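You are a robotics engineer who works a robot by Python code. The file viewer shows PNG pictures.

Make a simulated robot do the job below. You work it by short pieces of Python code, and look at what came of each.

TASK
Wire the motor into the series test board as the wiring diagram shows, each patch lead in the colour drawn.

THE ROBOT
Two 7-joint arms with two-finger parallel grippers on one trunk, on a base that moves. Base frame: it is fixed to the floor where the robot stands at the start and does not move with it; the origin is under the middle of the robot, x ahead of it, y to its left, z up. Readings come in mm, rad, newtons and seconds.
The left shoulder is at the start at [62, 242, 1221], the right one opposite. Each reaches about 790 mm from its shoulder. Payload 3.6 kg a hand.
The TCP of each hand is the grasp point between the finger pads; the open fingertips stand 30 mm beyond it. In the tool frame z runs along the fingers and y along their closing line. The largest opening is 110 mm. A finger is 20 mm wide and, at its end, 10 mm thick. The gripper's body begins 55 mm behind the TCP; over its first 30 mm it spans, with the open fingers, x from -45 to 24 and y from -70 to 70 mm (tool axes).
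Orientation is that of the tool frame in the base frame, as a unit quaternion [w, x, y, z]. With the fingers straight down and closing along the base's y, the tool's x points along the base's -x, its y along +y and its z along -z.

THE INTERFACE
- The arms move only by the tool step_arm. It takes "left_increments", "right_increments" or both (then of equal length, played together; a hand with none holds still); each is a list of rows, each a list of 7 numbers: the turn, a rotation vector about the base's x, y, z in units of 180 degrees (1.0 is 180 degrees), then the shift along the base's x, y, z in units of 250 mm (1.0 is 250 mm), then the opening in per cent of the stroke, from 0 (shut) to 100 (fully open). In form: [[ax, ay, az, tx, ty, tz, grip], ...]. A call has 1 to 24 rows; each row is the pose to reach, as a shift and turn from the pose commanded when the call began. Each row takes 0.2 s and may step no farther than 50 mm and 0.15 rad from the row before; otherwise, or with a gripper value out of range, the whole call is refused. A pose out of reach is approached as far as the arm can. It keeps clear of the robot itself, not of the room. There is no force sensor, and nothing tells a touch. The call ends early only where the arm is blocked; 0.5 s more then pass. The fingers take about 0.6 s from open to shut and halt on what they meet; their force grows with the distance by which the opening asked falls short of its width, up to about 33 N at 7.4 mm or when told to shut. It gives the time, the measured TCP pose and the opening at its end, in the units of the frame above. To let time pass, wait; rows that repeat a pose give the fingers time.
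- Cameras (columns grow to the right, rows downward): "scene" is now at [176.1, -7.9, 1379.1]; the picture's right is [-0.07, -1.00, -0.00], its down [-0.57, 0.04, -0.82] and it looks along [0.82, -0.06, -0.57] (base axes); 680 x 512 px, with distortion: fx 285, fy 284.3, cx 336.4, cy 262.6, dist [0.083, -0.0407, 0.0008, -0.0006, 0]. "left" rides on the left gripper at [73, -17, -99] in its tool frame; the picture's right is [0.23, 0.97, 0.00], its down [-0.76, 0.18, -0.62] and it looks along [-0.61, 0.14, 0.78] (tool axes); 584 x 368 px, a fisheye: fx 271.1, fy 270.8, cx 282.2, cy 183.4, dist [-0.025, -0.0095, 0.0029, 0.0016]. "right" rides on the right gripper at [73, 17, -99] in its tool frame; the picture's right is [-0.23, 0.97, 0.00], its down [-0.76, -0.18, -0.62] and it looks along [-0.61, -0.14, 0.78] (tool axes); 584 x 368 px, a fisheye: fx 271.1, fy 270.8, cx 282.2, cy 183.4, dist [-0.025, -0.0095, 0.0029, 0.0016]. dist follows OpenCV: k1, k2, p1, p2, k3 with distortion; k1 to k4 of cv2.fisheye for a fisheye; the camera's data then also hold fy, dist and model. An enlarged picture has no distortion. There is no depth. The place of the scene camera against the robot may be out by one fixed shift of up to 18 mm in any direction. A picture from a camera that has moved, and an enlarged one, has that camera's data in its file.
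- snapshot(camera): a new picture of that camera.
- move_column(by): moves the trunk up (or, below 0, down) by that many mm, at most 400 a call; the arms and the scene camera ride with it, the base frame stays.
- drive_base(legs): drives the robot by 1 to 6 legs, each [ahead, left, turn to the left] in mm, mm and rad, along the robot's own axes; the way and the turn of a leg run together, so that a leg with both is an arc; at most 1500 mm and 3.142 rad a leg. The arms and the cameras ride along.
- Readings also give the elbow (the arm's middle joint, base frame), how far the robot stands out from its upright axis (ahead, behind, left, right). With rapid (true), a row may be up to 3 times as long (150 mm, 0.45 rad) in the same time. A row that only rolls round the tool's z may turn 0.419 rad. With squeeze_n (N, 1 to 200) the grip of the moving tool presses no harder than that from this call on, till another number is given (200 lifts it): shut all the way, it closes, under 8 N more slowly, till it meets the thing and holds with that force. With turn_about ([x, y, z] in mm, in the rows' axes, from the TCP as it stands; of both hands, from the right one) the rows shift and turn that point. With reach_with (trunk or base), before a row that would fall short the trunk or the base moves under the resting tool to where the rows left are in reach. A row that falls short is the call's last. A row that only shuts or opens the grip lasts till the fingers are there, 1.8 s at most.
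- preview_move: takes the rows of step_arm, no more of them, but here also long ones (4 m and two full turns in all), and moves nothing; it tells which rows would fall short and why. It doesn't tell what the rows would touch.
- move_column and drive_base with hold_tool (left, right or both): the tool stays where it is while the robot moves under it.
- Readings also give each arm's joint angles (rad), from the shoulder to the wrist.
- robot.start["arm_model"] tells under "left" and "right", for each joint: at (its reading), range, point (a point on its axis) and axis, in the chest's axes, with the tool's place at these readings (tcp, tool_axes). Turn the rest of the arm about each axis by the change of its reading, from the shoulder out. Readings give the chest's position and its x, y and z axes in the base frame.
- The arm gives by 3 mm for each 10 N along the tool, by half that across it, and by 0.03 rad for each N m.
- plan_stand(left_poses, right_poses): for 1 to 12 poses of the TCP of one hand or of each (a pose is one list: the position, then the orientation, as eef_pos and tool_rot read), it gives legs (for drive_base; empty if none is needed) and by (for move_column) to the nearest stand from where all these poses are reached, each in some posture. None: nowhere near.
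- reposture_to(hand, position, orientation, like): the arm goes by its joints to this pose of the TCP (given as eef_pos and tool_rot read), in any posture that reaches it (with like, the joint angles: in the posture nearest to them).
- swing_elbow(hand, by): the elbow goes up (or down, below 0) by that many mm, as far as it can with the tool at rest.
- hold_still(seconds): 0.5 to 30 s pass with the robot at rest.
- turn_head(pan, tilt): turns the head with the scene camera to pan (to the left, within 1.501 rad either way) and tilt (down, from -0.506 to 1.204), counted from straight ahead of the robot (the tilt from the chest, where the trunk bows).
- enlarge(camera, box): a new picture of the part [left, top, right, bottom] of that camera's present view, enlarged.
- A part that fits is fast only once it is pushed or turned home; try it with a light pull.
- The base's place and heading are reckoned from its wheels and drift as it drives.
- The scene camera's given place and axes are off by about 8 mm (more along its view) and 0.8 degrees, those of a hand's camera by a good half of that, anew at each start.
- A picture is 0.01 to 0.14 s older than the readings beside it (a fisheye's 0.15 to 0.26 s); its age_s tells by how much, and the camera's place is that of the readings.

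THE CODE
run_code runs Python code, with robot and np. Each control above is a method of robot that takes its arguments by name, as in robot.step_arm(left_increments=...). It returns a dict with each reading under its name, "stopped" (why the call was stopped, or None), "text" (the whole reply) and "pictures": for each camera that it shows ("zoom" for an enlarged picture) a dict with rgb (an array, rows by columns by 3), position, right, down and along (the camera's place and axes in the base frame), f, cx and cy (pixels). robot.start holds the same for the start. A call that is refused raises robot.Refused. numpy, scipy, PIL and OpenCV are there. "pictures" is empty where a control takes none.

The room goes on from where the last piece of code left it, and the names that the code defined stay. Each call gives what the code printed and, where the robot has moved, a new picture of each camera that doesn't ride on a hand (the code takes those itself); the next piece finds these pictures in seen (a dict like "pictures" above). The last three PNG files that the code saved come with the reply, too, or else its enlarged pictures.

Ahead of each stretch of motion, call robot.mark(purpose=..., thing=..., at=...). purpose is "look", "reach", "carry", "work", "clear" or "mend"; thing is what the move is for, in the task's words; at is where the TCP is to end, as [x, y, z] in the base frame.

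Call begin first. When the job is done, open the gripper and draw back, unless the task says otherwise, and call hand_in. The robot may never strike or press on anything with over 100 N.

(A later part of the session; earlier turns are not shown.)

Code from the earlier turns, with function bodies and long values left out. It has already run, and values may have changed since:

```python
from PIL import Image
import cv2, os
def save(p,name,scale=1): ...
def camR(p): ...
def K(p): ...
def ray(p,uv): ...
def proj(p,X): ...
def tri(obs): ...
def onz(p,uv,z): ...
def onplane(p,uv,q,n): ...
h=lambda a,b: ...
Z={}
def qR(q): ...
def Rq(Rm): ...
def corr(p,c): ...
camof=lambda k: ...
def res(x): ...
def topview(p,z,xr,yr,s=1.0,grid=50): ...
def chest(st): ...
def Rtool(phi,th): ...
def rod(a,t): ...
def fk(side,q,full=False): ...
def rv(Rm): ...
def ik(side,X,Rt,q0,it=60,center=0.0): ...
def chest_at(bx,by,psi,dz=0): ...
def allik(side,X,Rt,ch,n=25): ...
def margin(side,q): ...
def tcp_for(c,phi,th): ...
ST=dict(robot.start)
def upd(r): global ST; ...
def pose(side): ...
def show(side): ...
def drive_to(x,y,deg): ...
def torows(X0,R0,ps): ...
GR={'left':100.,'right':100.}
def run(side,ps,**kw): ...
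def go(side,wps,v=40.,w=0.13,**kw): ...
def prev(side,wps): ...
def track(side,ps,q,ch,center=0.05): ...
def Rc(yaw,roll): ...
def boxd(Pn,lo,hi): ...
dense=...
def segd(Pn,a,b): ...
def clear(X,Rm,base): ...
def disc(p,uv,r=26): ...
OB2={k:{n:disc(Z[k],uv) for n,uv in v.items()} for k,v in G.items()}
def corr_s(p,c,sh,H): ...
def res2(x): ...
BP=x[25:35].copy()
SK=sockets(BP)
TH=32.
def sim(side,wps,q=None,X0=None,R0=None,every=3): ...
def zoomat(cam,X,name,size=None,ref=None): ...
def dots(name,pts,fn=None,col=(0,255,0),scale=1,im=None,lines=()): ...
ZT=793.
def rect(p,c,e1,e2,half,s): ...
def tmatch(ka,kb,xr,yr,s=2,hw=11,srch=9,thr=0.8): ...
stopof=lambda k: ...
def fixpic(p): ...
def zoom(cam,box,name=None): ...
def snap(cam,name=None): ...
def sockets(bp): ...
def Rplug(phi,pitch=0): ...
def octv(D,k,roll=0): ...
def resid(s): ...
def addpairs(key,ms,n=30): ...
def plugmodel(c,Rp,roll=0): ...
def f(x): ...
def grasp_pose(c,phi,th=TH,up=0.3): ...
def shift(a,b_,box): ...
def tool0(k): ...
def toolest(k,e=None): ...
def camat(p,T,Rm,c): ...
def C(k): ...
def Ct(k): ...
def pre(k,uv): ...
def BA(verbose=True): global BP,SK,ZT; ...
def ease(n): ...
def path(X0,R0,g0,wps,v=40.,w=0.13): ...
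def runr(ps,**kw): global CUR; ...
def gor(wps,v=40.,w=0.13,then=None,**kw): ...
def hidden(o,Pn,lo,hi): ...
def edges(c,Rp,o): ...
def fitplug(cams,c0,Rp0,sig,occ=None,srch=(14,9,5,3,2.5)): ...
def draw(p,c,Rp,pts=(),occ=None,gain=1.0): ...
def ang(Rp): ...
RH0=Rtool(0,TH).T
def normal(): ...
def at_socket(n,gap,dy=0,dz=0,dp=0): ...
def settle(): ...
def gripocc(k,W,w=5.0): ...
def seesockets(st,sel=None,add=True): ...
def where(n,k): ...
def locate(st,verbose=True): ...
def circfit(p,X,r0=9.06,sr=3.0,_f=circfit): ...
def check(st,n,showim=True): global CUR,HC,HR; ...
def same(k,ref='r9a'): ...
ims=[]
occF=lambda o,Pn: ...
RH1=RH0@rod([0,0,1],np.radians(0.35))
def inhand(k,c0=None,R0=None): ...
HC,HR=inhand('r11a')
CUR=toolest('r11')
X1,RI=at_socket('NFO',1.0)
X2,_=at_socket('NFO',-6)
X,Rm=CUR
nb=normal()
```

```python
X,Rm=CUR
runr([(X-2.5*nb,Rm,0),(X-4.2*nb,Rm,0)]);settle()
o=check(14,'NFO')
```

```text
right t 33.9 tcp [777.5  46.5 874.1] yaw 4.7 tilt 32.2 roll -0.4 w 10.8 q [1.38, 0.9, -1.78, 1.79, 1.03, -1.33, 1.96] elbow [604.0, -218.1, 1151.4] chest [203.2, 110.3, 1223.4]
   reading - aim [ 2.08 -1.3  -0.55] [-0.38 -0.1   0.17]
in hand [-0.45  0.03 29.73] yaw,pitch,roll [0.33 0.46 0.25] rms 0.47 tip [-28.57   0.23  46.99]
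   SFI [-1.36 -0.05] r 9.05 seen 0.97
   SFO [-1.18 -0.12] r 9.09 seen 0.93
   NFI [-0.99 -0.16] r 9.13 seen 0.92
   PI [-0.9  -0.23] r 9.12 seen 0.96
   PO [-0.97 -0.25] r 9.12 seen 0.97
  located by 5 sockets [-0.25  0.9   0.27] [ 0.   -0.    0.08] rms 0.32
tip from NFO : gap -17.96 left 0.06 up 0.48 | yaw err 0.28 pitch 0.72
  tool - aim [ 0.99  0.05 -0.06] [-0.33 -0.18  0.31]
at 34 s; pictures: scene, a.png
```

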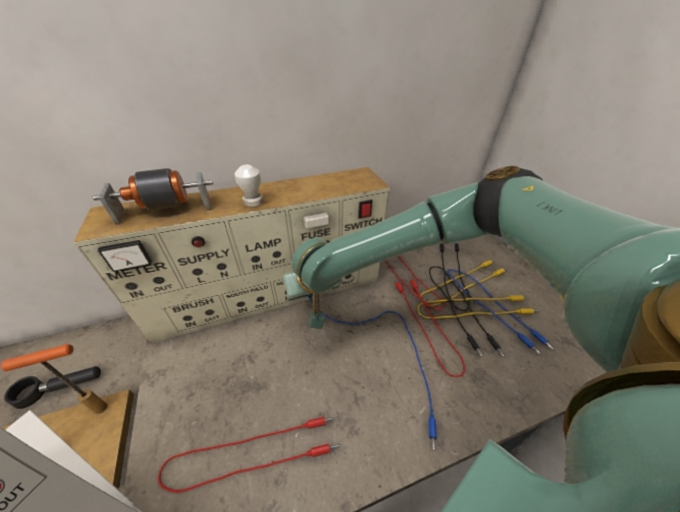

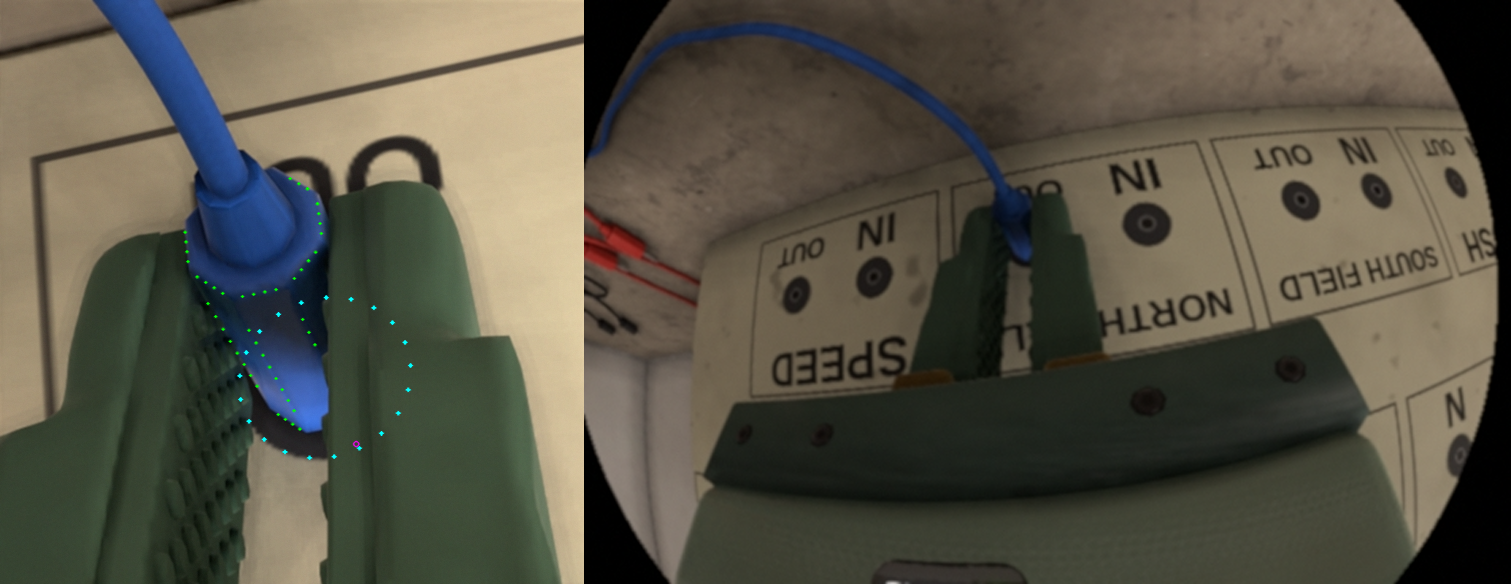

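```python
def scene(st): return snap('scene','s%d'%st)
def benchplug(k,rear,front,z=None,free=False,show_=True,cams=None):
    """first guess from two pixels (rear and front end of the body), then the edge fit"""
    z=ZT+6 if z is None else z;a=onz(C(k),rear,z);b_=onz(C(k),front,z);phi=np.degrees(np.arctan2(*(b_-a)[1::-1]))
    return refit(cams or [k],(a+b_)/2,Rplug(phi),free,(5,4,3,2) if k[0]=='s' else (14,9,5,3,2.5))
def refit(ks,c,Rp,free=False,srch=(14,9,5,3,2.5),occ=None):
    c,Rp,e=fitplug([C(k) for k in ks],c,Rp,[4,4,3,15,5,8] if free else [4,4,0.05,3,0.3,8],occ,srch)
    print('plug',c,'above bench %.2f'%(c[2]-ZT),'yaw,pitch,roll',ang(Rp),'rms %.2f'%e);return c,Rp
scene(14);g=onz(C('s14'),(432.5,427),ZT+6);zoomat('scene',g,'s14a',ref=Z['s14'])
cB,RB=refit(['s14a'],g,Rplug(-170),srch=(10,6,4,3,2))
Image.fromarray(draw(C('s14a'),cB,RB)).save('a.png')
phi=ang(RB)[0];XB,RBt=grasp_pose(cB,phi);ch=chest(ST)
for q in allik('right',XB+[0,0,20],RBt,ch,30): print(q.round(2).tolist(),'m %.2f'%margin('right',q),(ch[0]+ch[1]@fk('right',q,True)[2][3]).round())
```

```text
plug [ 461.81 -105.95  805.55] above bench 6.00 yaw,pitch,roll [-171.36    0.02   -0.29] rms 0.46
[0.2, 1.24, -0.7, 2.19, -2.33, 1.91, 0.46] m 0.32 [ 479. -345. 1103.]
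[-1.1, 2.26, 0.17, 2.19, -1.46, 0.79, 0.79] m 0.05 [ 608. -227. 1265.]
[1.14, 1.33, -1.78, 2.19, -2.04, 1.52, 0.65] m 0.32 [ 529. -330. 1164.]
[0.89, 1.34, -1.49, 2.19, 2.0, -1.6, -1.57] m 0.32 [ 518. -336. 1151.]
[1.76, -0.34, 2.51, 2.19, 1.12, 1.02, -1.5] m 0.06 [ 557.  111. 1221.]
[-1.1, 2.25, 0.18, 2.19, 2.08, -0.79, -1.94] m 0.05 [ 607. -229. 1264.]
[0.47, 1.3, -1.03, 2.19, 2.01, -1.75, -1.52] m 0.32 [ 499. -342. 1127.]
[-0.0, 1.11, -0.43, 2.19, 2.09, -2.13, -1.36] m 0.32 [ 452. -343. 1071.]
at 34 s; pictures: a.png
```

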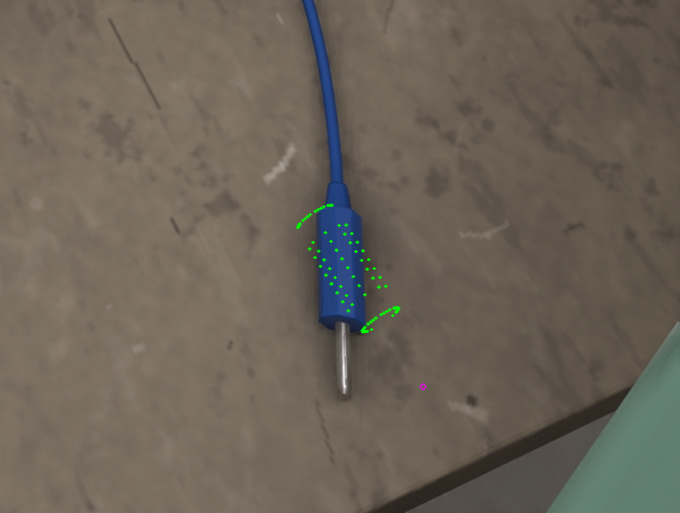

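```python
cB,RB=benchplug('s14a',(339,213),(342,322))
Image.fromarray(draw(C('s14a'),cB,RB)[150:430,200:480]).save('a.png')
phi=ang(RB)[0];XB,RBt=grasp_pose(cB,phi);ch=chest(ST)
sols=allik('right',XB+[0,0,45],RBt,ch,30)
for q in sols: print(q.round(2).tolist(),'m %.2f'%margin('right',q),(ch[0]+ch[1]@fk('right',q,True)[2][3]).round())
X,Rm=CUR;Xo=X-60*Rm[:,2]+[-30,0,10]
print('same posture, turning left');qs=sim('right',[(Xo,Rm,26),(np.array([580,-60,930.]),Rtool(80,TH),26),(XB+[0,0,30],RBt,26)])
XI,RI=at_socket('BI',14)
sim('right',[(np.array([560,0,900.]),Rtool(80,TH),26),(XI,RI,0)],q=qs,every=4)
```

```text
plug [ 462.04 -103.91  805.55] above bench 6.00 yaw,pitch,roll [152.33   0.01   0.91] rms 0.35
[-0.6, 1.18, 0.18, 2.26, 2.05, -1.69, -1.22] m 0.25 [ 403. -384. 1117.]
[0.48, 1.6, -1.14, 2.26, 2.02, -1.15, -1.45] m 0.25 [ 476. -373. 1209.]
[1.73, -0.19, 2.36, 2.26, 1.12, 1.42, -1.42] m 0.21 [ 588.   71. 1213.]
[-0.48, 1.7, -0.24, 2.26, 2.04, -1.01, -1.51] m 0.25 [ 497. -361. 1232.]
[0.73, 1.6, -1.38, 2.26, -1.75, 1.16, 1.07] m 0.25 [ 475. -374. 1208.]
[1.21, 1.6, -1.86, 2.26, -1.76, 1.17, 1.07] m 0.25 [ 473. -375. 1205.]
[-0.55, 1.07, 0.2, 2.26, -2.25, 1.86, 0.81] m 0.25 [ 384. -377. 1089.]
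[1.74, -0.18, 2.38, 2.26, -1.23, -1.39, 2.52] m 0.19 [ 591.   67. 1218.]
[-0.78, 2.14, -0.21, 2.26, -1.02, 0.48, 0.89] m 0.25 [ 571. -275. 1302.]
[-0.36, 1.65, -0.33, 2.26, -1.68, 1.06, 1.08] m 0.25 [ 489. -366. 1224.]
[-0.85, 2.32, -0.26, 2.26, -0.47, 0.34, 0.47] m 0.24 [ 594. -228. 1317.]
[-0.94, 2.57, -0.34, 2.26, -2.46, -0.38, 2.88] m 0.00 [ 616. -157. 1322.]
same posture, turning left
[709.  42. 935.] [1.45, 1.03, -1.74, 2.16, 1.15, -1.59, 2.11] True [ 596. -250. 1173.]
[670.  11. 934.] [1.4, 1.28, -1.76, 2.32, 0.98, -1.25, 1.61] True [ 551. -312. 1183.]
[631. -20. 932.] [1.38, 1.5, -1.8, 2.39, 1.0, -0.9, 0.97] True [ 499. -359. 1200.]
[592. -51. 930.] [1.33, 1.68, -1.79, 2.39, 1.36, -0.7, 0.12] True [ 455. -384. 1217.]
[558. -71. 915.] [1.26, 1.72, -1.78, 2.33, 1.78, -0.73, -0.62] True [ 444. -389. 1223.]
[526. -87. 894.] [1.22, 1.68, -1.8, 2.27, 1.99, -0.88, -1.08] True [ 454. -385. 1218.]
[ 495. -102.  874.] [1.16, 1.61, -1.81, 2.23, 2.02, -1.04, -1.35] True [ 470. -377. 1207.]
[ 476. -111.  861.] [1.12, 1.56, -1.81, 2.23, 1.99, -1.13, -1.46] True [ 480. -371. 1199.]
[490. -93. 867.] [1.12, 1.57, -1.78, 2.24, 1.98, -1.02, -1.33] True [ 478. -372. 1201.]
[523. -49. 883.] [1.12, 1.57, -1.74, 2.3, 1.75, -0.75, -0.79] True [ 479. -371. 1202.]
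[557.  -4. 899.] [1.11, 1.49, -1.69, 2.4, 1.13, -0.7, 0.25] True [ 498. -359. 1189.]
[617. 108. 891.] [1.11, 1.01, -1.56, 2.24, 0.91, -1.21, 1.29] True [ 577. -254. 1118.]
[680. 227. 881.] [1.15, 0.5, -1.47, 1.76, 1.02, -1.63, 1.84] True [ 603. -102. 1076.]
[723. 308. 875.] [1.2, 0.11, -1.42, 1.18, 1.05, -1.69, 2.01] True [ 579.   17. 1079.]
at 34 s; pictures: a.png
```

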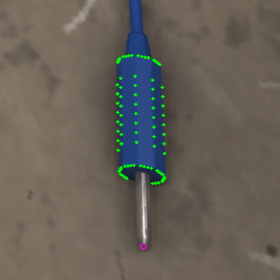

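```python
DONE={'NFO':'blue'}
def release(extra=()):
    X,Rm=CUR;return [(X,Rm,24)],[(X-45*Rm[:,2],Rm,26,25)]
def leave_and(wps,v=42,w=0.14):
    """open the fingers, draw back along them and go on through wps"""
    X,Rm=CUR;ps=[(X,Rm,24)]+path(X,Rm,24,[(X-40*Rm[:,2],Rm,25,22)]+list(wps),v,w);return runr(ps)
def hover(st,c,Rp,free=False,showim=True):
    global CUR
    k='r%d'%st;snap('right',k);zoomat('right',c,k+'a',ref=Z[k]);T,Rm=toolest(k);print('  tool - aim',T-CUR[0],np.degrees(rv(Rm@CUR[1].T)))
    w=ST['right_width']/2
    def occ(o,Pn):
        ot=Rm.T@(o-T);Pt=(Pn-T)@Rm;return hidden(ot,Pt,[-10.5,w-.5,-55],[10.5,w+14,30.5])|hidden(ot,Pt,[-10.5,-w-14,-55],[10.5,-w+.5,30.5])
    c2,R2,e=fitplug([C(k+'a')],c,Rp,[3,3,3,5,5,8] if free else [3,3,0.6,3,1.0,8],occ,(20,12,7,4,3,2.5))
    print('plug',c2,'above bench %.2f'%(c2[2]-ZT),'yaw,pitch,roll',ang(R2),'rms %.2f'%e,'moved',c2-c)
    CUR=(T,Rm)
    if showim: Image.fromarray(np.hstack([draw(C(k+'a'),c2,R2,occ=occ,gain=1.4),cv2.resize(Z[k]['rgb'],(927,584),interpolation=cv2.INTER_CUBIC)])).save('a.png')
    return c2,R2
X,Rm=CUR
wps=[(X-60*Rm[:,2]+[-30,0,10],Rm,26),(np.array([580,-60,925.]),Rtool(80,TH),26),(XB+[6,-3,45],RBt,26),(XB+[0,0,14],RBt,26,18)]
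prev('right',wps)
robot.mark(purpose="reach",thing="blue patch lead, second plug",at=XB.round().tolist())
leave_and(wps);settle()
cB,RB=hover(15,cB,RB)
scene(15);zoomat('scene',SK['NFO'],'s15a',ref=Z['s15']);save(Z['s15a'],'b.png')
```

```text
every row is in reach
right t 40.6 tcp [ 476.6 -111.6  845.6] yaw 152.5 tilt 32.2 roll -0.1 w 27.6 q [1.16, 1.53, -1.89, 2.19, 1.97, -1.08, -1.49] elbow [484.8, -366.3, 1192.4] chest [203.1, 110.1, 1220.5]
   reading - aim [ 0.48 -0.3   0.31] [0.21 0.11 0.17]
  tool - aim [ 0.19 -1.03  0.  ] [ 0.28 -0.14  0.1 ]
plug [ 462.81 -104.49  805.97] above bench 6.41 yaw,pitch,roll [152.58  -0.45   2.21] rms 0.55 moved [ 0.77 -0.58  0.41]
at 41 s; pictures: scene, a.png, b.png
```

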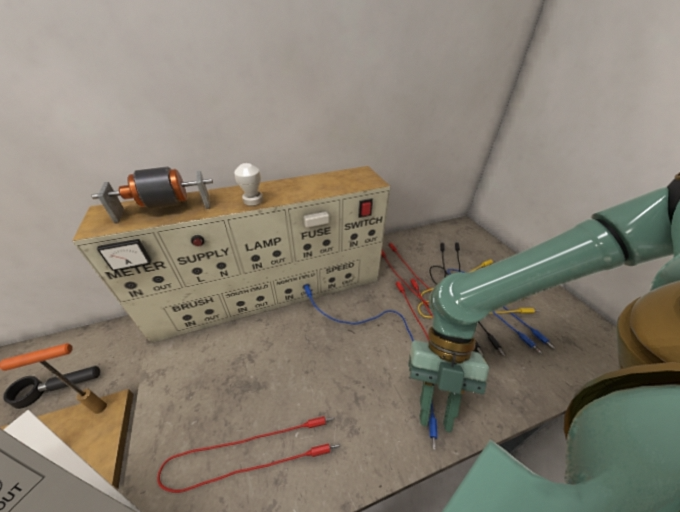

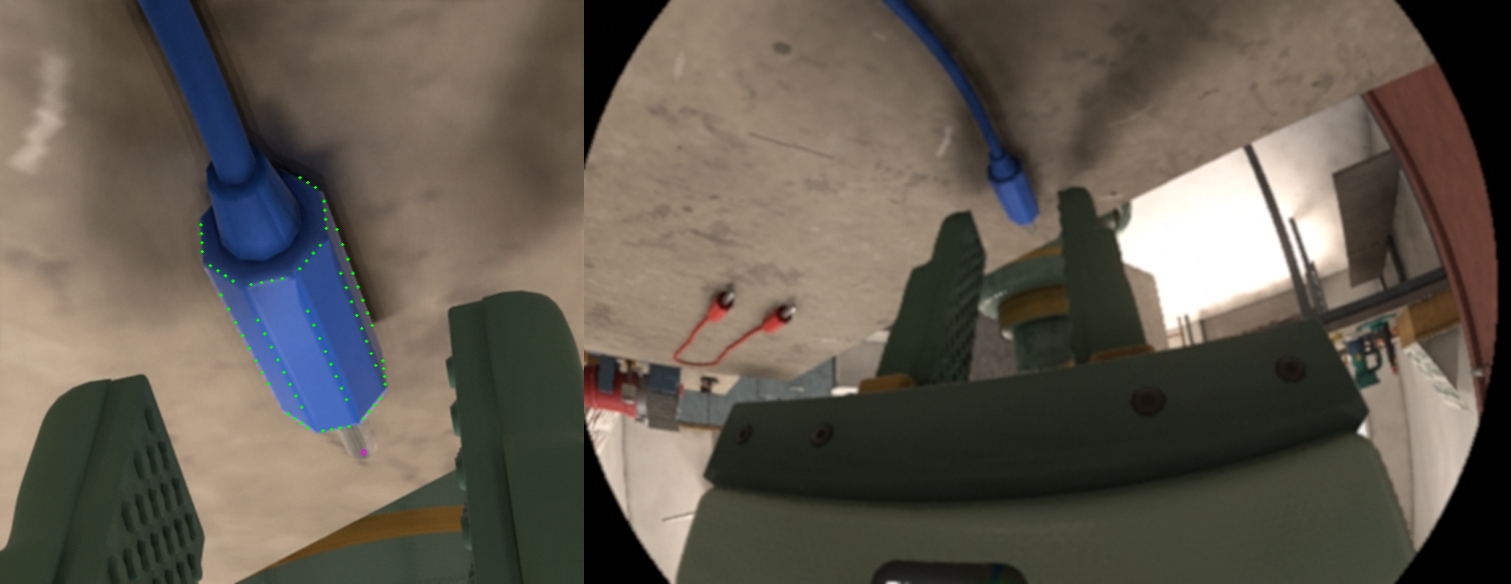

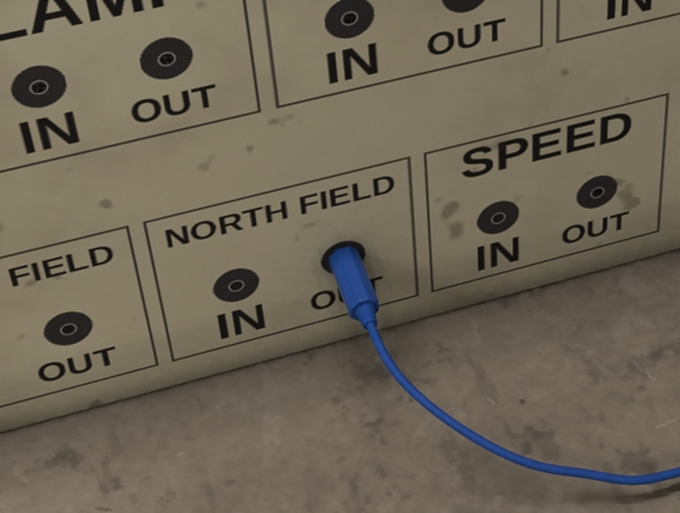

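```python
for i,n in enumerate(['MO','SN','LO','FO','WI','BO','SFO','PI']):
    zoomat('scene',SK[n]+[0,15,0 if i<5 else 15],'s15p%d'%i,ref=Z['s15'])
def grab(st,c,Rp,up=0.3):
    global HC,HR
    yw,pt,_=ang(Rp);Xg_,Rg_=grasp_pose(c,yw,TH,up)
    gor([(Xg_,Rg_,GR['right'])],v=7,then=0)
    k='r%d'%st;snap('right',k);zoomat('right',c,k+'a',ref=Z[k]);HC,HR=inhand(k+'a')
    return 9.5<ST['right_width']<12.5
def standoff(n,gap=8):
    XI,RI=at_socket(n,gap);return [(XI-45*normal()+[0,0,10],RI,0),(XI,RI,0,18)]
if grab(16,cB,RB):
    X,Rm=CUR
    wps=[(X+[8,4,40],Rm,0,25),(np.array([570,20,905.]),Rtool(80,TH),0)]+standoff('BI')
    prev('right',wps)
    robot.mark(purpose="carry",thing="blue patch lead to BRUSH IN",at=wps[-1][0].round().tolist())
    gor(wps,v=42,w=0.14);settle();o=check(17,'BI')
```

```text
right t 42.6 tcp [ 478.  -111.1  830.6] yaw 152.9 tilt 32.2 roll 0.2 w 10.9 q [1.14, 1.49, -1.9, 2.15, 1.96, -1.05, -1.51] elbow [491.7, -360.7, 1183.4] chest [203.0, 110.1, 1220.5]
   reading - aim [ 1.08  0.71 -1.11] [-0.14  0.28  0.28]
in hand [-0.28  0.03 29.53] yaw,pitch,roll [ 0.35 -0.24  0.69] rms 0.38 tip [-28.19   0.23  47.13]
every row is in reach
right t 48.7 tcp [728.  310.6 873.7] yaw 4.4 tilt 32.4 roll 0.0 w 10.9 q [1.24, 0.1, -1.47, 1.16, 1.06, -1.65, 2.02] elbow [580.6, 20.0, 1084.7] chest [202.2, 109.0, 1221.3]
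   reading - aim [-0.47  2.02 -0.75] [ 0.04 -0.2  -0.08]
in hand [-0.1   0.03 29.86] yaw,pitch,roll [ 0.38 -0.88  0.7 ] rms 0.52 tip [-27.81   0.25  47.77]
   SFI [ 0.84 -0.02] r 9.05 seen 0.97
   SFO [1.13 0.05] r 9.04 seen 0.93
   NFI [1.45 0.05] r 9.00 seen 0.86
  located by 3 sockets [-0.59 -0.33  0.28] [ 0.   -0.   -0.04] rms 0.26
tip from BI : gap 8.76 left 0.16 up -1.71 | yaw err -0.10 pitch -0.55
  tool - aim [-0.84  0.17 -1.04] [ 0.01 -0.08 -0.12]
at 49 s; pictures: scene, a.png
```

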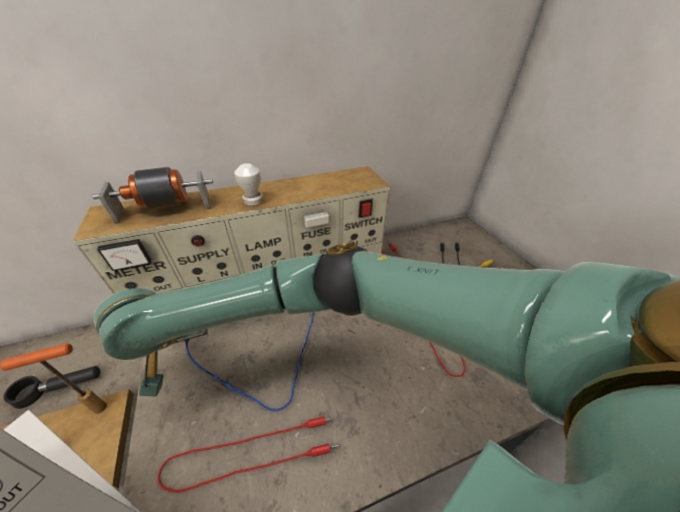

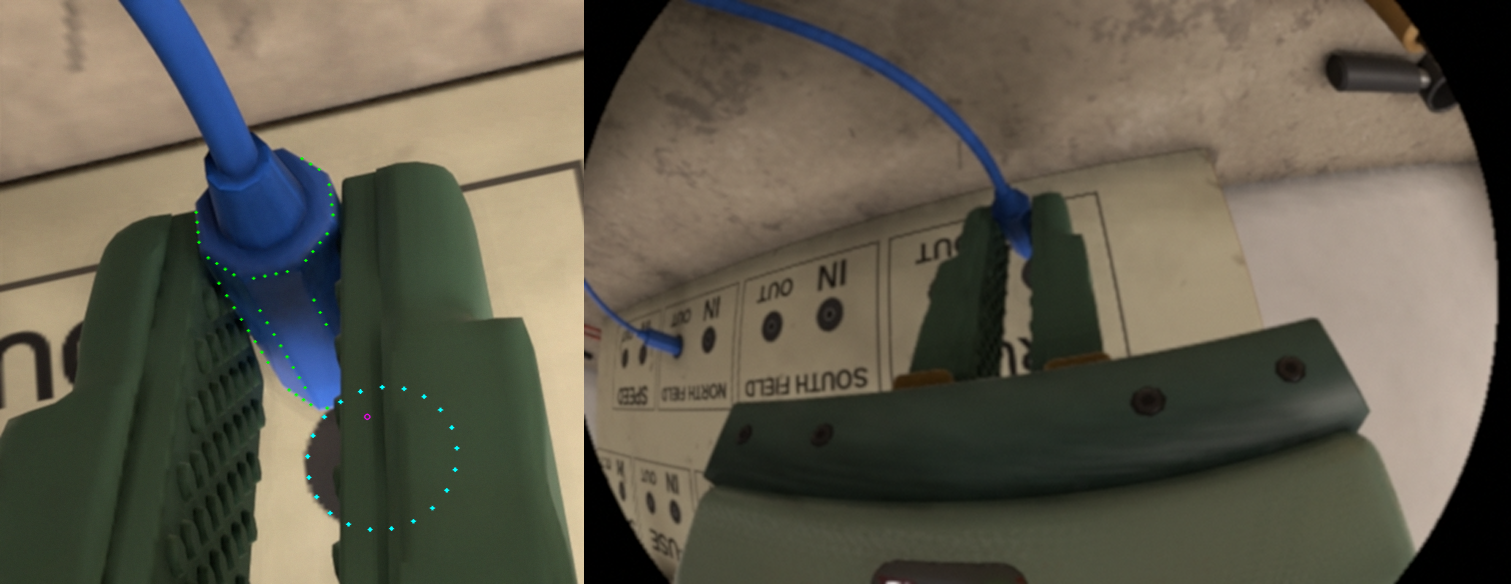

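```python
def tipgap(n,k):
    T,Rm=toolest(k);return -(T+Rm@(HC+33*HR[:,0])-SK[n])@normal()
def quiet(fn,*a,**kw):
    import io,contextlib
    with contextlib.redirect_stdout(io.StringIO()) as s_: r=fn(*a,**kw)
    return r,s_.getvalue()
def insert(st,n,colour):
    """from the measured standoff (stop st): enter, check, push home, light pull, check"""
    global CUR
    CUR=toolest('r%d'%st);nb=normal();X1,RI=at_socket(n,2.5);X0=CUR[0]
    robot.mark(purpose="work",thing="%s plug into its socket"%colour,at=(X1+20.5*nb).round().tolist())
    off=(X0-X1)-((X0-X1)@nb)*nb;g0=2.5-(X0-X1)@nb
    ps=[(X1-(g0-2.5)*0.55*nb+0.15*off,RI,0),(X1,RI,0)]+[(X1+d*nb,RI,0) for d in(2.0,4.5,7.5,9.2,9.5)]
    quiet(runr,ps)
    _,t=quiet(check,st+1,n);print('\n'.join(t.splitlines()[-3:]));g=tipgap(n,'r%d'%(st+1))
    if g>-4: print('NOT ENTERED');return False
    X,Rm=CUR
    quiet(runr,[(X+d*nb,Rm,0) for d in(4,8.5,12.5,14.2,14.2,11.5,10)]);settle()
    _,t=quiet(check,st+2,n);print('\n'.join(t.splitlines()[-3:]));g=tipgap(n,'r%d'%(st+2))
    ok=g<-17.3
    if ok: DONE[n]=colour
    print('HOME' if ok else 'NOT HOME','t',ST['t'],ST['stopped']);return ok
insert(17,'BI','blue')
```

```text
located by 3 sockets [-0.28 -0.5   0.02] [ 0.02  0.   -0.01] rms 0.20
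tip from BI : gap -6.43 left -0.46 up -0.03 | yaw err 0.12 pitch 0.23
  tool - aim [-0.45 -0.65 -0.16] [0.08 0.32 0.14]
  located by 4 sockets [-0.16  0.4   0.92] [ 0.02 -0.   -0.03] rms 0.32
tip from BI : gap -17.13 left 0.21 up 0.56 | yaw err -0.05 pitch 0.86
  tool - aim [ 0.13  0.24 -0.06] [0.01 0.15 0.01]
NOT HOME t 53.0 None
at 53 s; pictures: scene, a.png
```

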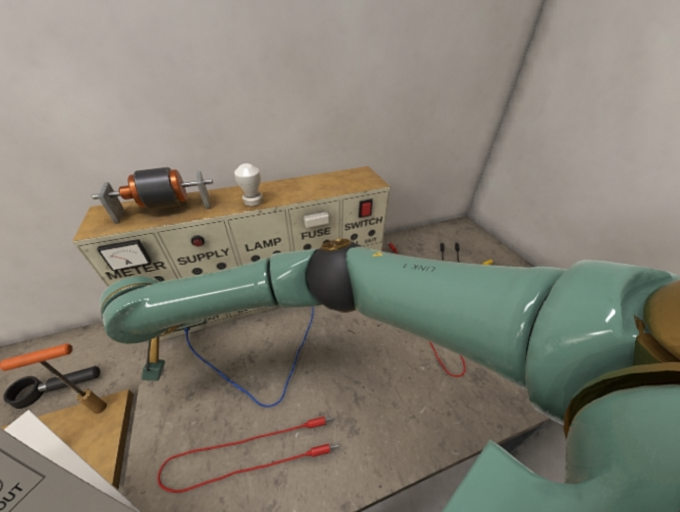

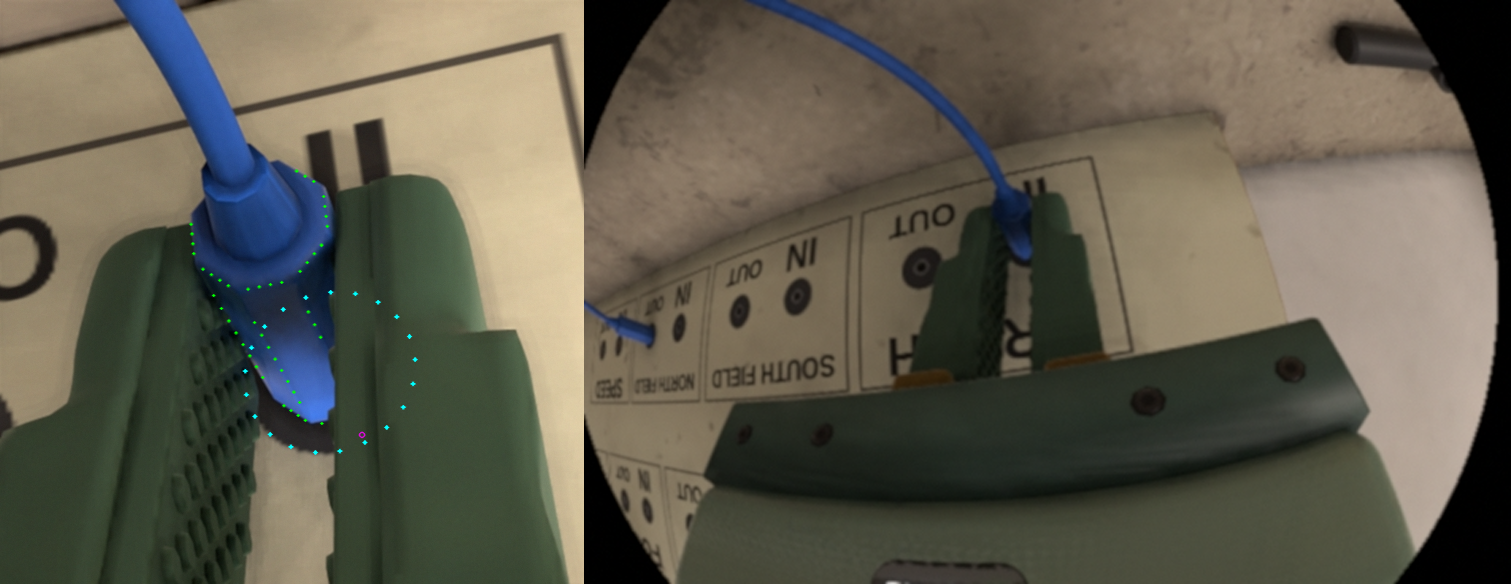

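```python
X,Rm=CUR
runr([(X+d*nb,Rm,0) for d in(2.5,4.5,4.8)]);settle()
o=check(20,'BI')
```

```text
right t 53.8 tcp [755.9 310.3 874.5] yaw 4.6 tilt 32.3 roll -0.1 w 10.8 q [1.27, 0.07, -1.48, 1.01, 1.07, -1.55, 1.91] elbow [577.0, 29.2, 1095.7] chest [201.4, 109.0, 1220.9]
   reading - aim [-1.96 -0.78 -0.15] [-0.19  0.57  0.13]
in hand [-0.14  0.03 29.64] yaw,pitch,roll [0.33 0.1  0.64] rms 0.62 tip [-28.15   0.22  47.08]
   BO [-0.17 -0.17] r 9.04 seen 0.81
   SFI [ 0.64 -0.08] r 9.01 seen 0.97
   SFO [ 1.21 -0.03] r 8.99 seen 0.97
   NFI [2.18 0.07] r 8.91 seen 0.86
  located by 4 sockets [-1.43  0.72  0.86] [ 0.01  0.   -0.09] rms 0.54
tip from BI : gap -18.06 left 0.27 up 0.56 | yaw err -0.09 pitch 0.37
  tool - aim [-3.4   0.11  0.33] [-0.19  0.6  -0.04]
at 54 s; pictures: scene, a.png
```

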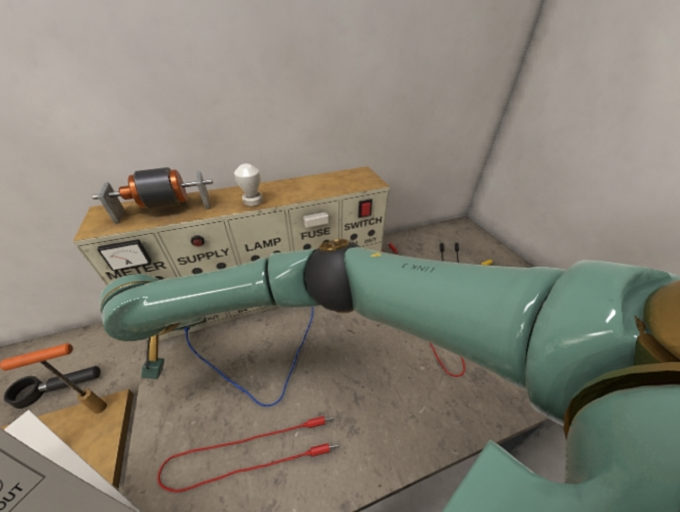

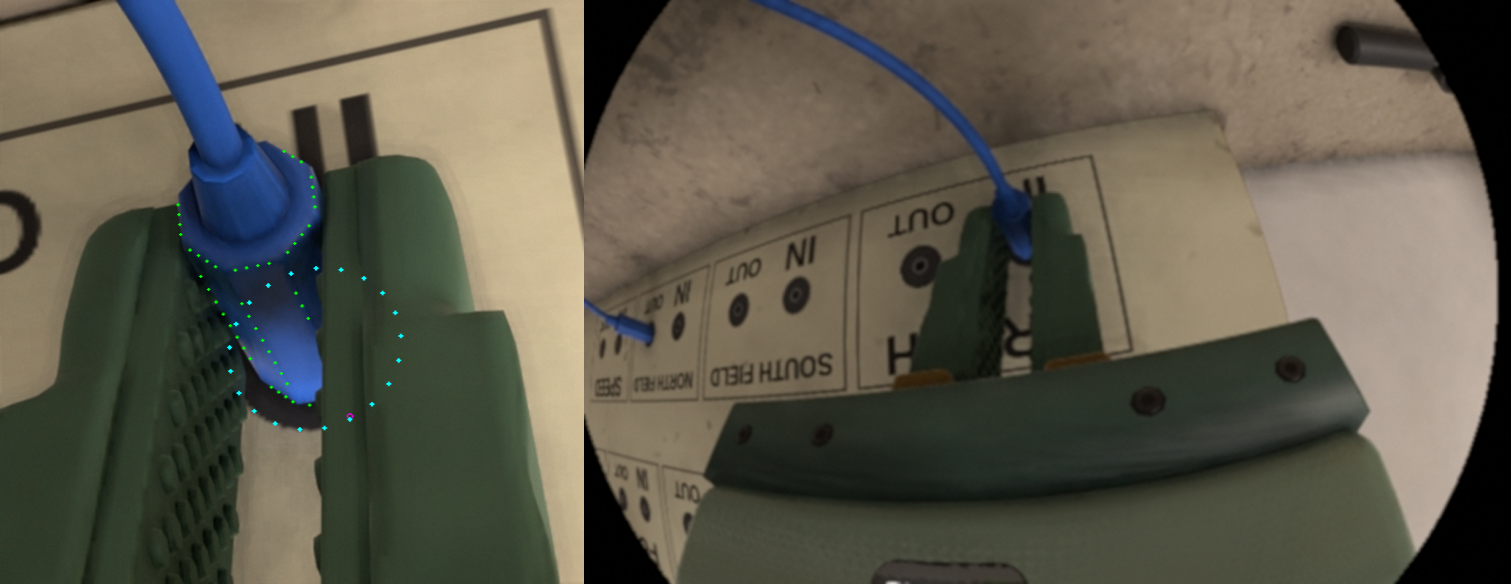

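```python
X,Rm=CUR
runr([(X-d*nb,Rm,0) for d in(2.5,4.4)]);settle()
o=check(21,'BI',showim=False)
Image.fromarray(np.hstack([same(k)[300:500,200:400] for k in('r13a','r14a','r19a','r20a','r21a')])).save('a.png')
```

```text
right t 54.8 tcp [755.8 310.2 874.2] yaw 4.6 tilt 32.7 roll 0.1 w 10.8 q [1.27, 0.08, -1.48, 1.03, 1.06, -1.55, 1.92] elbow [583.1, 30.8, 1092.0] chest [203.4, 110.5, 1221.2]
   reading - aim [ 2.32 -0.51 -0.45] [0.08 0.22 0.09]
in hand [-0.16  0.03 29.66] yaw,pitch,roll [0.32 0.04 0.45] rms 0.61 tip [-28.15   0.22  47.13]
   BO [-0.04  0.06] r 9.07 seen 0.79
   SFI [0.48 0.11] r 9.05 seen 0.99
   SFO [0.76 0.09] r 9.04 seen 0.97
   NFI [1.19 0.11] r 8.97 seen 0.85
  located by 4 sockets [-0.9   0.34  0.35] [-0.    0.   -0.03] rms 0.31
tip from BI : gap -18.11 left 0.29 up 0.66 | yaw err -0.05 pitch 0.79
  tool - aim [0.8  0.37 0.04] [0.03 0.13 0.01]
at 55 s; pictures: scene, a.png
```

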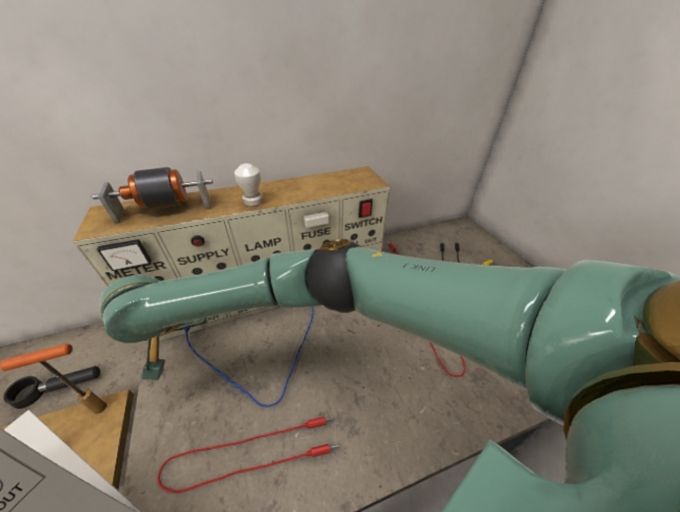

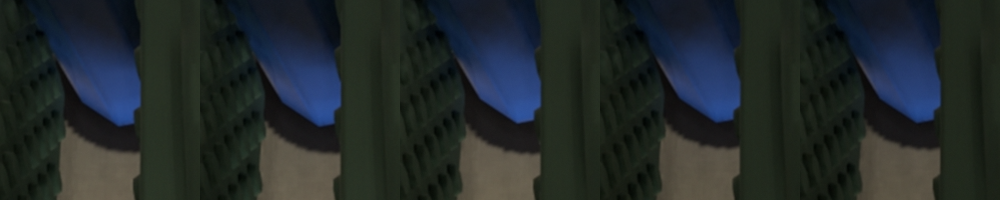

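```python
DONE['BI']='blue'
def insert(st,n,colour):
    """from the measured standoff (stop st): enter, check, push home, light pull, check"""
    global CUR
    CUR=toolest('r%d'%st);nb=normal();X1,RI=at_socket(n,2.5);X0=CUR[0]
    robot.mark(purpose="work",thing="%s plug into its socket"%colour,at=(X1+20.5*nb).round().tolist())
    off=(X0-X1)-((X0-X1)@nb)*nb;g0=2.5-(X0-X1)@nb
    ps=[(X1-(g0-2.5)*0.55*nb+0.15*off,RI,0),(X1,RI,0)]+[(X1+d*nb,RI,0) for d in(2.0,4.5,7.5,9.2,9.5)]
    quiet(runr,ps)
    _,t=quiet(check,st+1,n);print('\n'.join(t.splitlines()[-2:]));g=tipgap(n,'r%d'%(st+1))
    if g>-4: print('NOT ENTERED');return False
    X,Rm=CUR
    quiet(runr,[(X+d*nb,Rm,0) for d in(4.5,9,12.8,14.6,14.9)]);settle()
    _,t=quiet(check,st+2,n);print('\n'.join(t.splitlines()[-2:]));g=tipgap(n,'r%d'%(st+2));lag=(CUR[0]-toolest('r%d'%(st+2))[0])@nb
    if g>-17.2: print('NOT HOME under the push');return False
    X,Rm=CUR;back=lag+0.8
    quiet(runr,[(X-d*nb,Rm,0) for d in(back*0.7,back,back)])
    _,t=quiet(check,st+3,n);print('\n'.join(t.splitlines()[-3:]));g2=tipgap(n,'r%d'%(st+3))
    ok=g2<g+0.45
    if ok: DONE[n]=colour
    print('HOME' if ok else 'SLID OUT','t',ST['t'],ST['stopped']);return ok
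HP=np.array([[a,b_,30] for a in(-10,10) for b_ in(-25,25)]+[[a,b_,c] for a in(-22,22) for b_ in(-62,62) for c in(-55,-100)]+[[-45,b_,c] for b_ in(-16,16) for c in(-52,-90)]+[[73+a,17+b_,-99+c] for a in(-14,14) for b_ in(-12,12) for c in(-14,14)])
def armclear(q):
    ch=chest(ST);x_,R_,pts,_=fk('right',q,True);x_=ch[0]+ch[1]@x_;R_=ch[1]@R_;pts=ch[0]+pts@ch[1].T
    sph=[(x_+HP@R_.T,0),(np.array([x_-115*R_[:,2],x_-150*R_[:,2]]),42),(pts[5:6],62),(np.array([pts[3]+(pts[5]-pts[3])*t for t in np.linspace(0,1,6)]),52)]
    Xl,Rl=pose('left');cd=Xl+dense@Rl.T;o={}
    def d(fn): return int(min(fn(Pn)-r for Pn,r in sph))
    loc=lambda Pn:(Pn-[BP[0],BP[1],0])@rod([0,0,1],BP[2])
    o['board']=d(lambda Pn:min(boxd(loc(Pn),[0,-275,800],[116,275,1082]),boxd(loc(Pn),[25,-30,1080],[90,260,1175])))
    o['bench']=d(lambda Pn:Pn[:,2].min()-ZT);o['rwall']=d(lambda Pn:(Pn[:,1]+610-(Pn[:,0]-720)*0.085).min());o['bwall']=d(lambda Pn:(1025-(Pn[:,1]+579)*0.085-Pn[:,0]).min())
    o['card']=d(lambda Pn:np.linalg.norm(Pn[:,None]-cd[None],axis=2).min());o['T']=d(lambda Pn:boxd(Pn,[660,420,800],[700,530,965]));return o
def worst(qs):
    cs=[armclear(q) for q in qs];return {k:min(c[k] for c in cs) for k in cs[0]}
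def simc(wps,q=None,skip=0):
    ch=chest(ST)
    if q is None: q=np.array(ST['right_joint angles']);X0,R0=CUR
    else: X0,R0=fk('right',q);X0=ch[0]+ch[1]@X0;R0=ch[1]@R0
    tr=track('right',path(X0,R0,0,wps),q,ch);qs=[t[0] for t in tr]
    print('rows',len(qs),'ok',all(t[1] for t in tr),'margin %.2f'%min(margin('right',q) for q in qs),'end',qs[-1].round(2).tolist(),worst(qs[skip:]));return qs[-1]
ob=OB2['s5c']
PLG={}
for n,phi in dict(b1=-176,b2=-176,k1=178,k2=178,y1=-100,y2=-103,y3=-76,y4=-78).items():
    print(n,end=' ');PLG[n]=refit(['s5c','r5c'],onz(C('s5c'),ob[n],ZT+6),Rplug(phi),srch=(4,3,2,2))
cB,RB=PLG['b2'];phi=ang(RB)[0];XB,RBt=grasp_pose(cB,phi);ch=chest(ST);X,Rm=CUR
for Xs in([640,100,960],[620,0,980],[620,-100,1000]):
    qs=simc([(X-40*Rm[:,2],Rm,25),(np.array(Xs,float),Rm,25)],skip=2)
    qe,ok=ik('right',ch[1].T@(XB+[0,0,70]-ch[0]),ch[1].T@RBt,[1.2,1.6,-1.8,1.5,-1.9,1.7,-0.4])
    print('  ',qe.round(2),ok,worst([qs+(qe-qs)*t for t in np.linspace(0,1,20)]),[(ch[0]+ch[1]@fk('right',qs+(qe-qs)*t)[0]).round().tolist() for t in(.2,.4,.6,.8)])
```

```text
b1 plug [ 567.5  -422.25  805.55] above bench 6.00 yaw,pitch,roll [-171.47   -0.03   -0.04] rms 0.24
b2 plug [ 566.34 -387.89  805.55] above bench 6.00 yaw,pitch,roll [-171.66   -0.02    0.07] rms 0.30
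k1 plug [ 580.32 -317.63  805.55] above bench 6.00 yaw,pitch,roll [178.86  -0.04  -0.98] rms 0.34
k2 plug [ 591.01 -275.56  805.55] above bench 6.00 yaw,pitch,roll [177.2   -0.03  -0.73] rms 0.37
y1 plug [ 635.61 -447.21  805.55] above bench 6.00 yaw,pitch,roll [-102.38   -0.04    0.29] rms 0.30
y2 plug [ 676.19 -455.26  805.55] above bench 6.00 yaw,pitch,roll [-101.62   -0.03    0.48] rms 0.32
y3 plug [ 767.56 -477.83  805.55] above bench 6.00 yaw,pitch,roll [-75.51  -0.03  -0.16] rms 0.32
y4 plug [ 806.59 -469.18  805.55] above bench 6.00 yaw,pitch,roll [-75.88  -0.02  -0.06] rms 0.31
rows 9 ok True margin 0.22 end [1.24, 0.8, -1.46, 2.29, 1.39, -2.18, 2.53] {'board': 55, 'bench': 90, 'rwall': 378, 'bwall': 219, 'card': 105, 'T': 101}
   [ 1.24  1.73 -1.74  1.52 -2.01  1.84 -0.54] True {'board': 0, 'bench': 35, 'rwall': 174, 'bwall': 143, 'card': 173, 'T': 265} [[734.0, 109.0, 963.0], [785.0, 92.0, 990.0], [758.0, 19.0, 952.0], [689.0, -161.0, 879.0]]
rows 12 ok False margin 0.00 end [1.99, 1.05, -2.29, 2.51, 1.24, -1.66, 2.5] {'board': 51, 'bench': 89, 'rwall': 290, 'bwall': 215, 'card': 109, 'T': 101}
   [ 1.24  1.73 -1.74  1.52 -2.01  1.84 -0.54] True {'board': 41, 'bench': 38, 'rwall': 174, 'bwall': 205, 'card': 261, 'T': 303} [[699.0, 69.0, 986.0], [726.0, 70.0, 999.0], [705.0, -5.0, 950.0], [657.0, -175.0, 881.0]]
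rows 14 ok False margin 0.00 end [2.44, 1.71, -2.57, 2.51, 1.28, -1.59, 1.78] {'board': 48, 'bench': 90, 'rwall': 199, 'bwall': 212, 'card': 113, 'T': 107}
   [ 1.24  1.73 -1.74  1.52 -2.01  1.84 -0.54] True {'board': 4, 'bench': 49, 'rwall': 174, 'bwall': 168, 'card': 372, 'T': 468} [[749.0, -87.0, 1021.0], [772.0, -76.0, 1037.0], [729.0, -101.0, 978.0], [657.0, -220.0, 898.0]]
at 55 s; pictures: none, as the robot has not moved
```

```python
for Xs,yw in(([610,20,915],40),([590,-30,920],60),([580,-80,920],80)):
    qs=simc([(X-40*Rm[:,2],Rm,25),(np.array(Xs,float),Rtool(yw,TH),25)],skip=2)
    qe,ok=ik('right',ch[1].T@(XB+[0,0,70]-ch[0]),ch[1].T@RBt,[1.2,1.6,-1.8,1.5,-1.9,1.7,-0.4])
    print('  ',qe.round(2),ok,worst([qs+(qe-qs)*t for t in np.linspace(0,1,20)]),[(ch[0]+ch[1]@fk('right',qs+(qe-qs)*t)[0]).round().tolist() for t in(.2,.4,.6,.8)])
qg=simc([(XB,RBt,0)],q=qe)
A=lambda *a:np.array(a,float)
wps=[(XB+[20,0,60],RBt,0),(A(720,-385,1060),Rtool(-120,TH),0),(A(790,-320,1220),Rtool(-60,TH),0),(A(780,-130,1300),Rtool(-15,TH),0),(A(720,100,1280),Rtool(5,TH),0),(A(700,260,1200),Rtool(5,TH),0),(A(690,262,950),Rtool(5,TH),0)]+standoff('BO')
sim('right',wps,q=qg);simc(wps,q=qg)
```

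```text
rows 11 ok True margin 0.06 end [1.07, 1.3, -1.55, 2.46, 0.84, -1.26, 1.51] {'board': 53, 'bench': 79, 'rwall': 250, 'bwall': 217, 'card': 116, 'T': 106}
   [ 1.24  1.73 -1.74  1.52 -2.01  1.84 -0.54] True {'board': 69, 'bench': 37, 'rwall': 174, 'bwall': 233, 'card': 262, 'T': 347} [[685.0, 36.0, 945.0], [700.0, 15.0, 953.0], [676.0, -65.0, 913.0], [638.0, -216.0, 875.0]]
rows 12 ok True margin 0.05 end [1.07, 1.59, -1.59, 2.46, 0.93, -0.79, 0.79] {'board': 54, 'bench': 80, 'rwall': 206, 'bwall': 218, 'card': 119, 'T': 111}
   [ 1.24  1.73 -1.74  1.52 -2.01  1.84 -0.54] True {'board': 98, 'bench': 46, 'rwall': 174, 'bwall': 259, 'card': 312, 'T': 408} [[666.0, -22.0, 953.0], [675.0, -39.0, 960.0], [649.0, -108.0, 923.0], [617.0, -236.0, 886.0]]
rows 14 ok True margin 0.14 end [1.08, 1.76, -1.61, 2.35, 1.58, -0.6, -0.29] {'board': 49, 'bench': 79, 'rwall': 191, 'bwall': 213, 'card': 121, 'T': 106}
   [ 1.24  1.73 -1.74  1.52 -2.01  1.84 -0.54] True {'board': 75, 'bench': 54, 'rwall': 174, 'bwall': 239, 'card': 364, 'T': 478} [[687.0, -91.0, 953.0], [702.0, -92.0, 981.0], [659.0, -128.0, 951.0], [613.0, -236.0, 901.0]]
rows 3 ok True margin 0.69 end [1.16, 1.57, -1.88, 1.37, -1.81, 1.57, -0.46] {'board': 203, 'bench': 1, 'rwall': 174, 'bwall': 263, 'card': 627, 'T': 729}
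[ 590. -386.  854.] [1.19, 1.61, -1.83, 1.39, -1.88, 1.67, -0.5] True [ 471. -376. 1205.]
[ 635. -385.  939.] [1.27, 1.65, -1.58, 1.45, -2.29, 2.1, -0.87] True [ 465. -379. 1217.]
[ 685. -385. 1010.] [1.27, 1.61, -1.33, 1.47, -2.74, 2.44, -1.44] True [ 477. -373. 1219.]
[ 728. -378. 1078.] [-0.0, 1.77, -0.05, 1.49, -2.59, 2.28, -1.65] True [ 490. -359. 1276.]
[ 753. -354. 1136.] [0.06, 1.93, -0.08, 1.58, -2.41, 2.08, -1.82] True [ 484. -347. 1326.]
[ 779. -330. 1195.] [0.12, 2.03, -0.03, 1.6, -2.3, 1.93, -2.09] True [ 473. -339. 1355.]
[ 787. -267. 1242.] [0.13, 2.08, 0.1, 1.68, -2.19, 1.85, -2.31] True [ 466. -331. 1375.]
[ 782. -174. 1281.] [0.05, 2.15, 0.33, 1.75, -2.04, 1.79, -2.48] True [ 472. -313. 1394.]
[ 765.  -71. 1295.] [-0.11, 2.24, 0.59, 1.81, -1.92, 1.72, -2.49] True [ 491. -281. 1413.]
[ 735.   43. 1285.] [-0.34, 2.38, 0.87, 1.85, -1.87, 1.68, -2.35] True [ 523. -224. 1427.]
[ 714.  152. 1254.] [-0.69, 2.56, 1.21, 1.78, -2.05, 1.79, -2.24] True [ 575. -144. 1403.]
[ 700.  256. 1202.] [-0.87, 2.57, 1.29, 1.76, -2.08, 1.68, -1.9] False [ 601. -129. 1365.]
[ 695.  261. 1086.] [-1.15, 2.57, 1.33, 1.93, -2.42, 1.63, -1.89] False [ 629. -115. 1294.]
[691. 262. 969.] [-1.15, 2.57, 1.03, 1.99, -2.44, 1.3, -1.6] False [ 631. -118. 1286.]
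[702. 262. 881.] [-1.15, 2.57, 0.84, 1.97, -2.48, 1.06, -1.42] False [ 632. -120. 1281.]
[732. 265. 875.] [-1.15, 2.57, 0.82, 1.9, -2.45, 1.0, -1.45] False [ 632. -121. 1281.]
rows 46 ok False margin 0.00 end [-1.15, 2.57, 0.82, 1.9, -2.45, 1.0, -1.45] {'board': 44, 'bench': 23, 'rwall': 173, 'bwall': 162, 'card': 144, 'T': 203}
at 55 s; pictures: none, as the robot has not moved
```

```python
robot.mark(purpose="reach",thing="second blue patch lead",at=XB.round().tolist())
wps=[(A(590,-50,915),Rtool(68,TH),25)];prev('right',[(X-40*Rm[:,2],Rm)]+wps)
leave_and(wps)
def repost(Xt,Rt,like):
    global CUR
    ch=chest(ST);qs=np.array(ST['right_joint angles']);qe,ok=ik('right',ch[1].T@(Xt-ch[0]),ch[1].T@Rt,like)
    w=worst([qs+(qe-qs)*t for t in np.linspace(0,1,20)]);print('reposture',qe.round(2),ok,w)
    assert ok and min(w.values())>25
    upd(robot.reposture_to(hand='right',position=Xt.tolist(),orientation=[float(a) for a in Rq(Rt)],like=qe.tolist()));show('right');CUR=(Xt,Rt)
repost(XB+[0,0,70],RBt,[1.6,1.65,-2.1,1.5,-1.9,1.75,-0.5])
gor([(XB+[0,0,14],RBt,25)],v=25);settle()
cB,RB=hover(22,cB,RB)
```

```text
every row is in reach
right t 58.7 tcp [590.3 -49.3 916.4] yaw 68.2 tilt 32.1 roll 0.1 w 26.7 q [1.05, 1.65, -1.58, 2.4, 1.15, -0.65, 0.37] elbow [464.6, -380.9, 1219.4] chest [202.1, 109.3, 1220.5]
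   reading - aim [0.3 0.7 1.4] [0.12 0.11 0.25]
reposture [ 1.6   1.75 -2.02  1.52 -2.12  1.94 -0.58] True {'board': 91, 'bench': 53, 'rwall': 174, 'bwall': 255, 'card': 338, 'T': 433}
right t 62.8 tcp [ 582.4 -385.9  901.8] yaw -172.0 tilt 31.9 roll -0.3 w 26.7 q [1.6, 1.75, -2.02, 1.52, -2.12, 1.94, -0.58] elbow [434.4, -396.0, 1208.5] chest [202.0, 109.1, 1220.2]
right t 64.0 tcp [ 581.6 -386.7  844.1] yaw -172.0 tilt 32.0 roll -0.3 w 26.7 q [1.54, 1.61, -2.19, 1.4, -1.87, 1.64, -0.48] elbow [466.6, -377.2, 1199.4] chest [202.2, 109.3, 1220.2]
   reading - aim [-0.47 -1.12 -1.2 ] [ 0.27  0.02 -0.31]
  tool - aim [ 0.41 -1.31 -1.66] [ 0.27 -0.05 -0.23]
plug [ 566.96 -387.99  805.7 ] above bench 6.15 yaw,pitch,roll [-172.31   -0.66    2.48] rms 0.46 moved [ 0.61 -0.1   0.15]
at 65 s; pictures: scene, a.png
```

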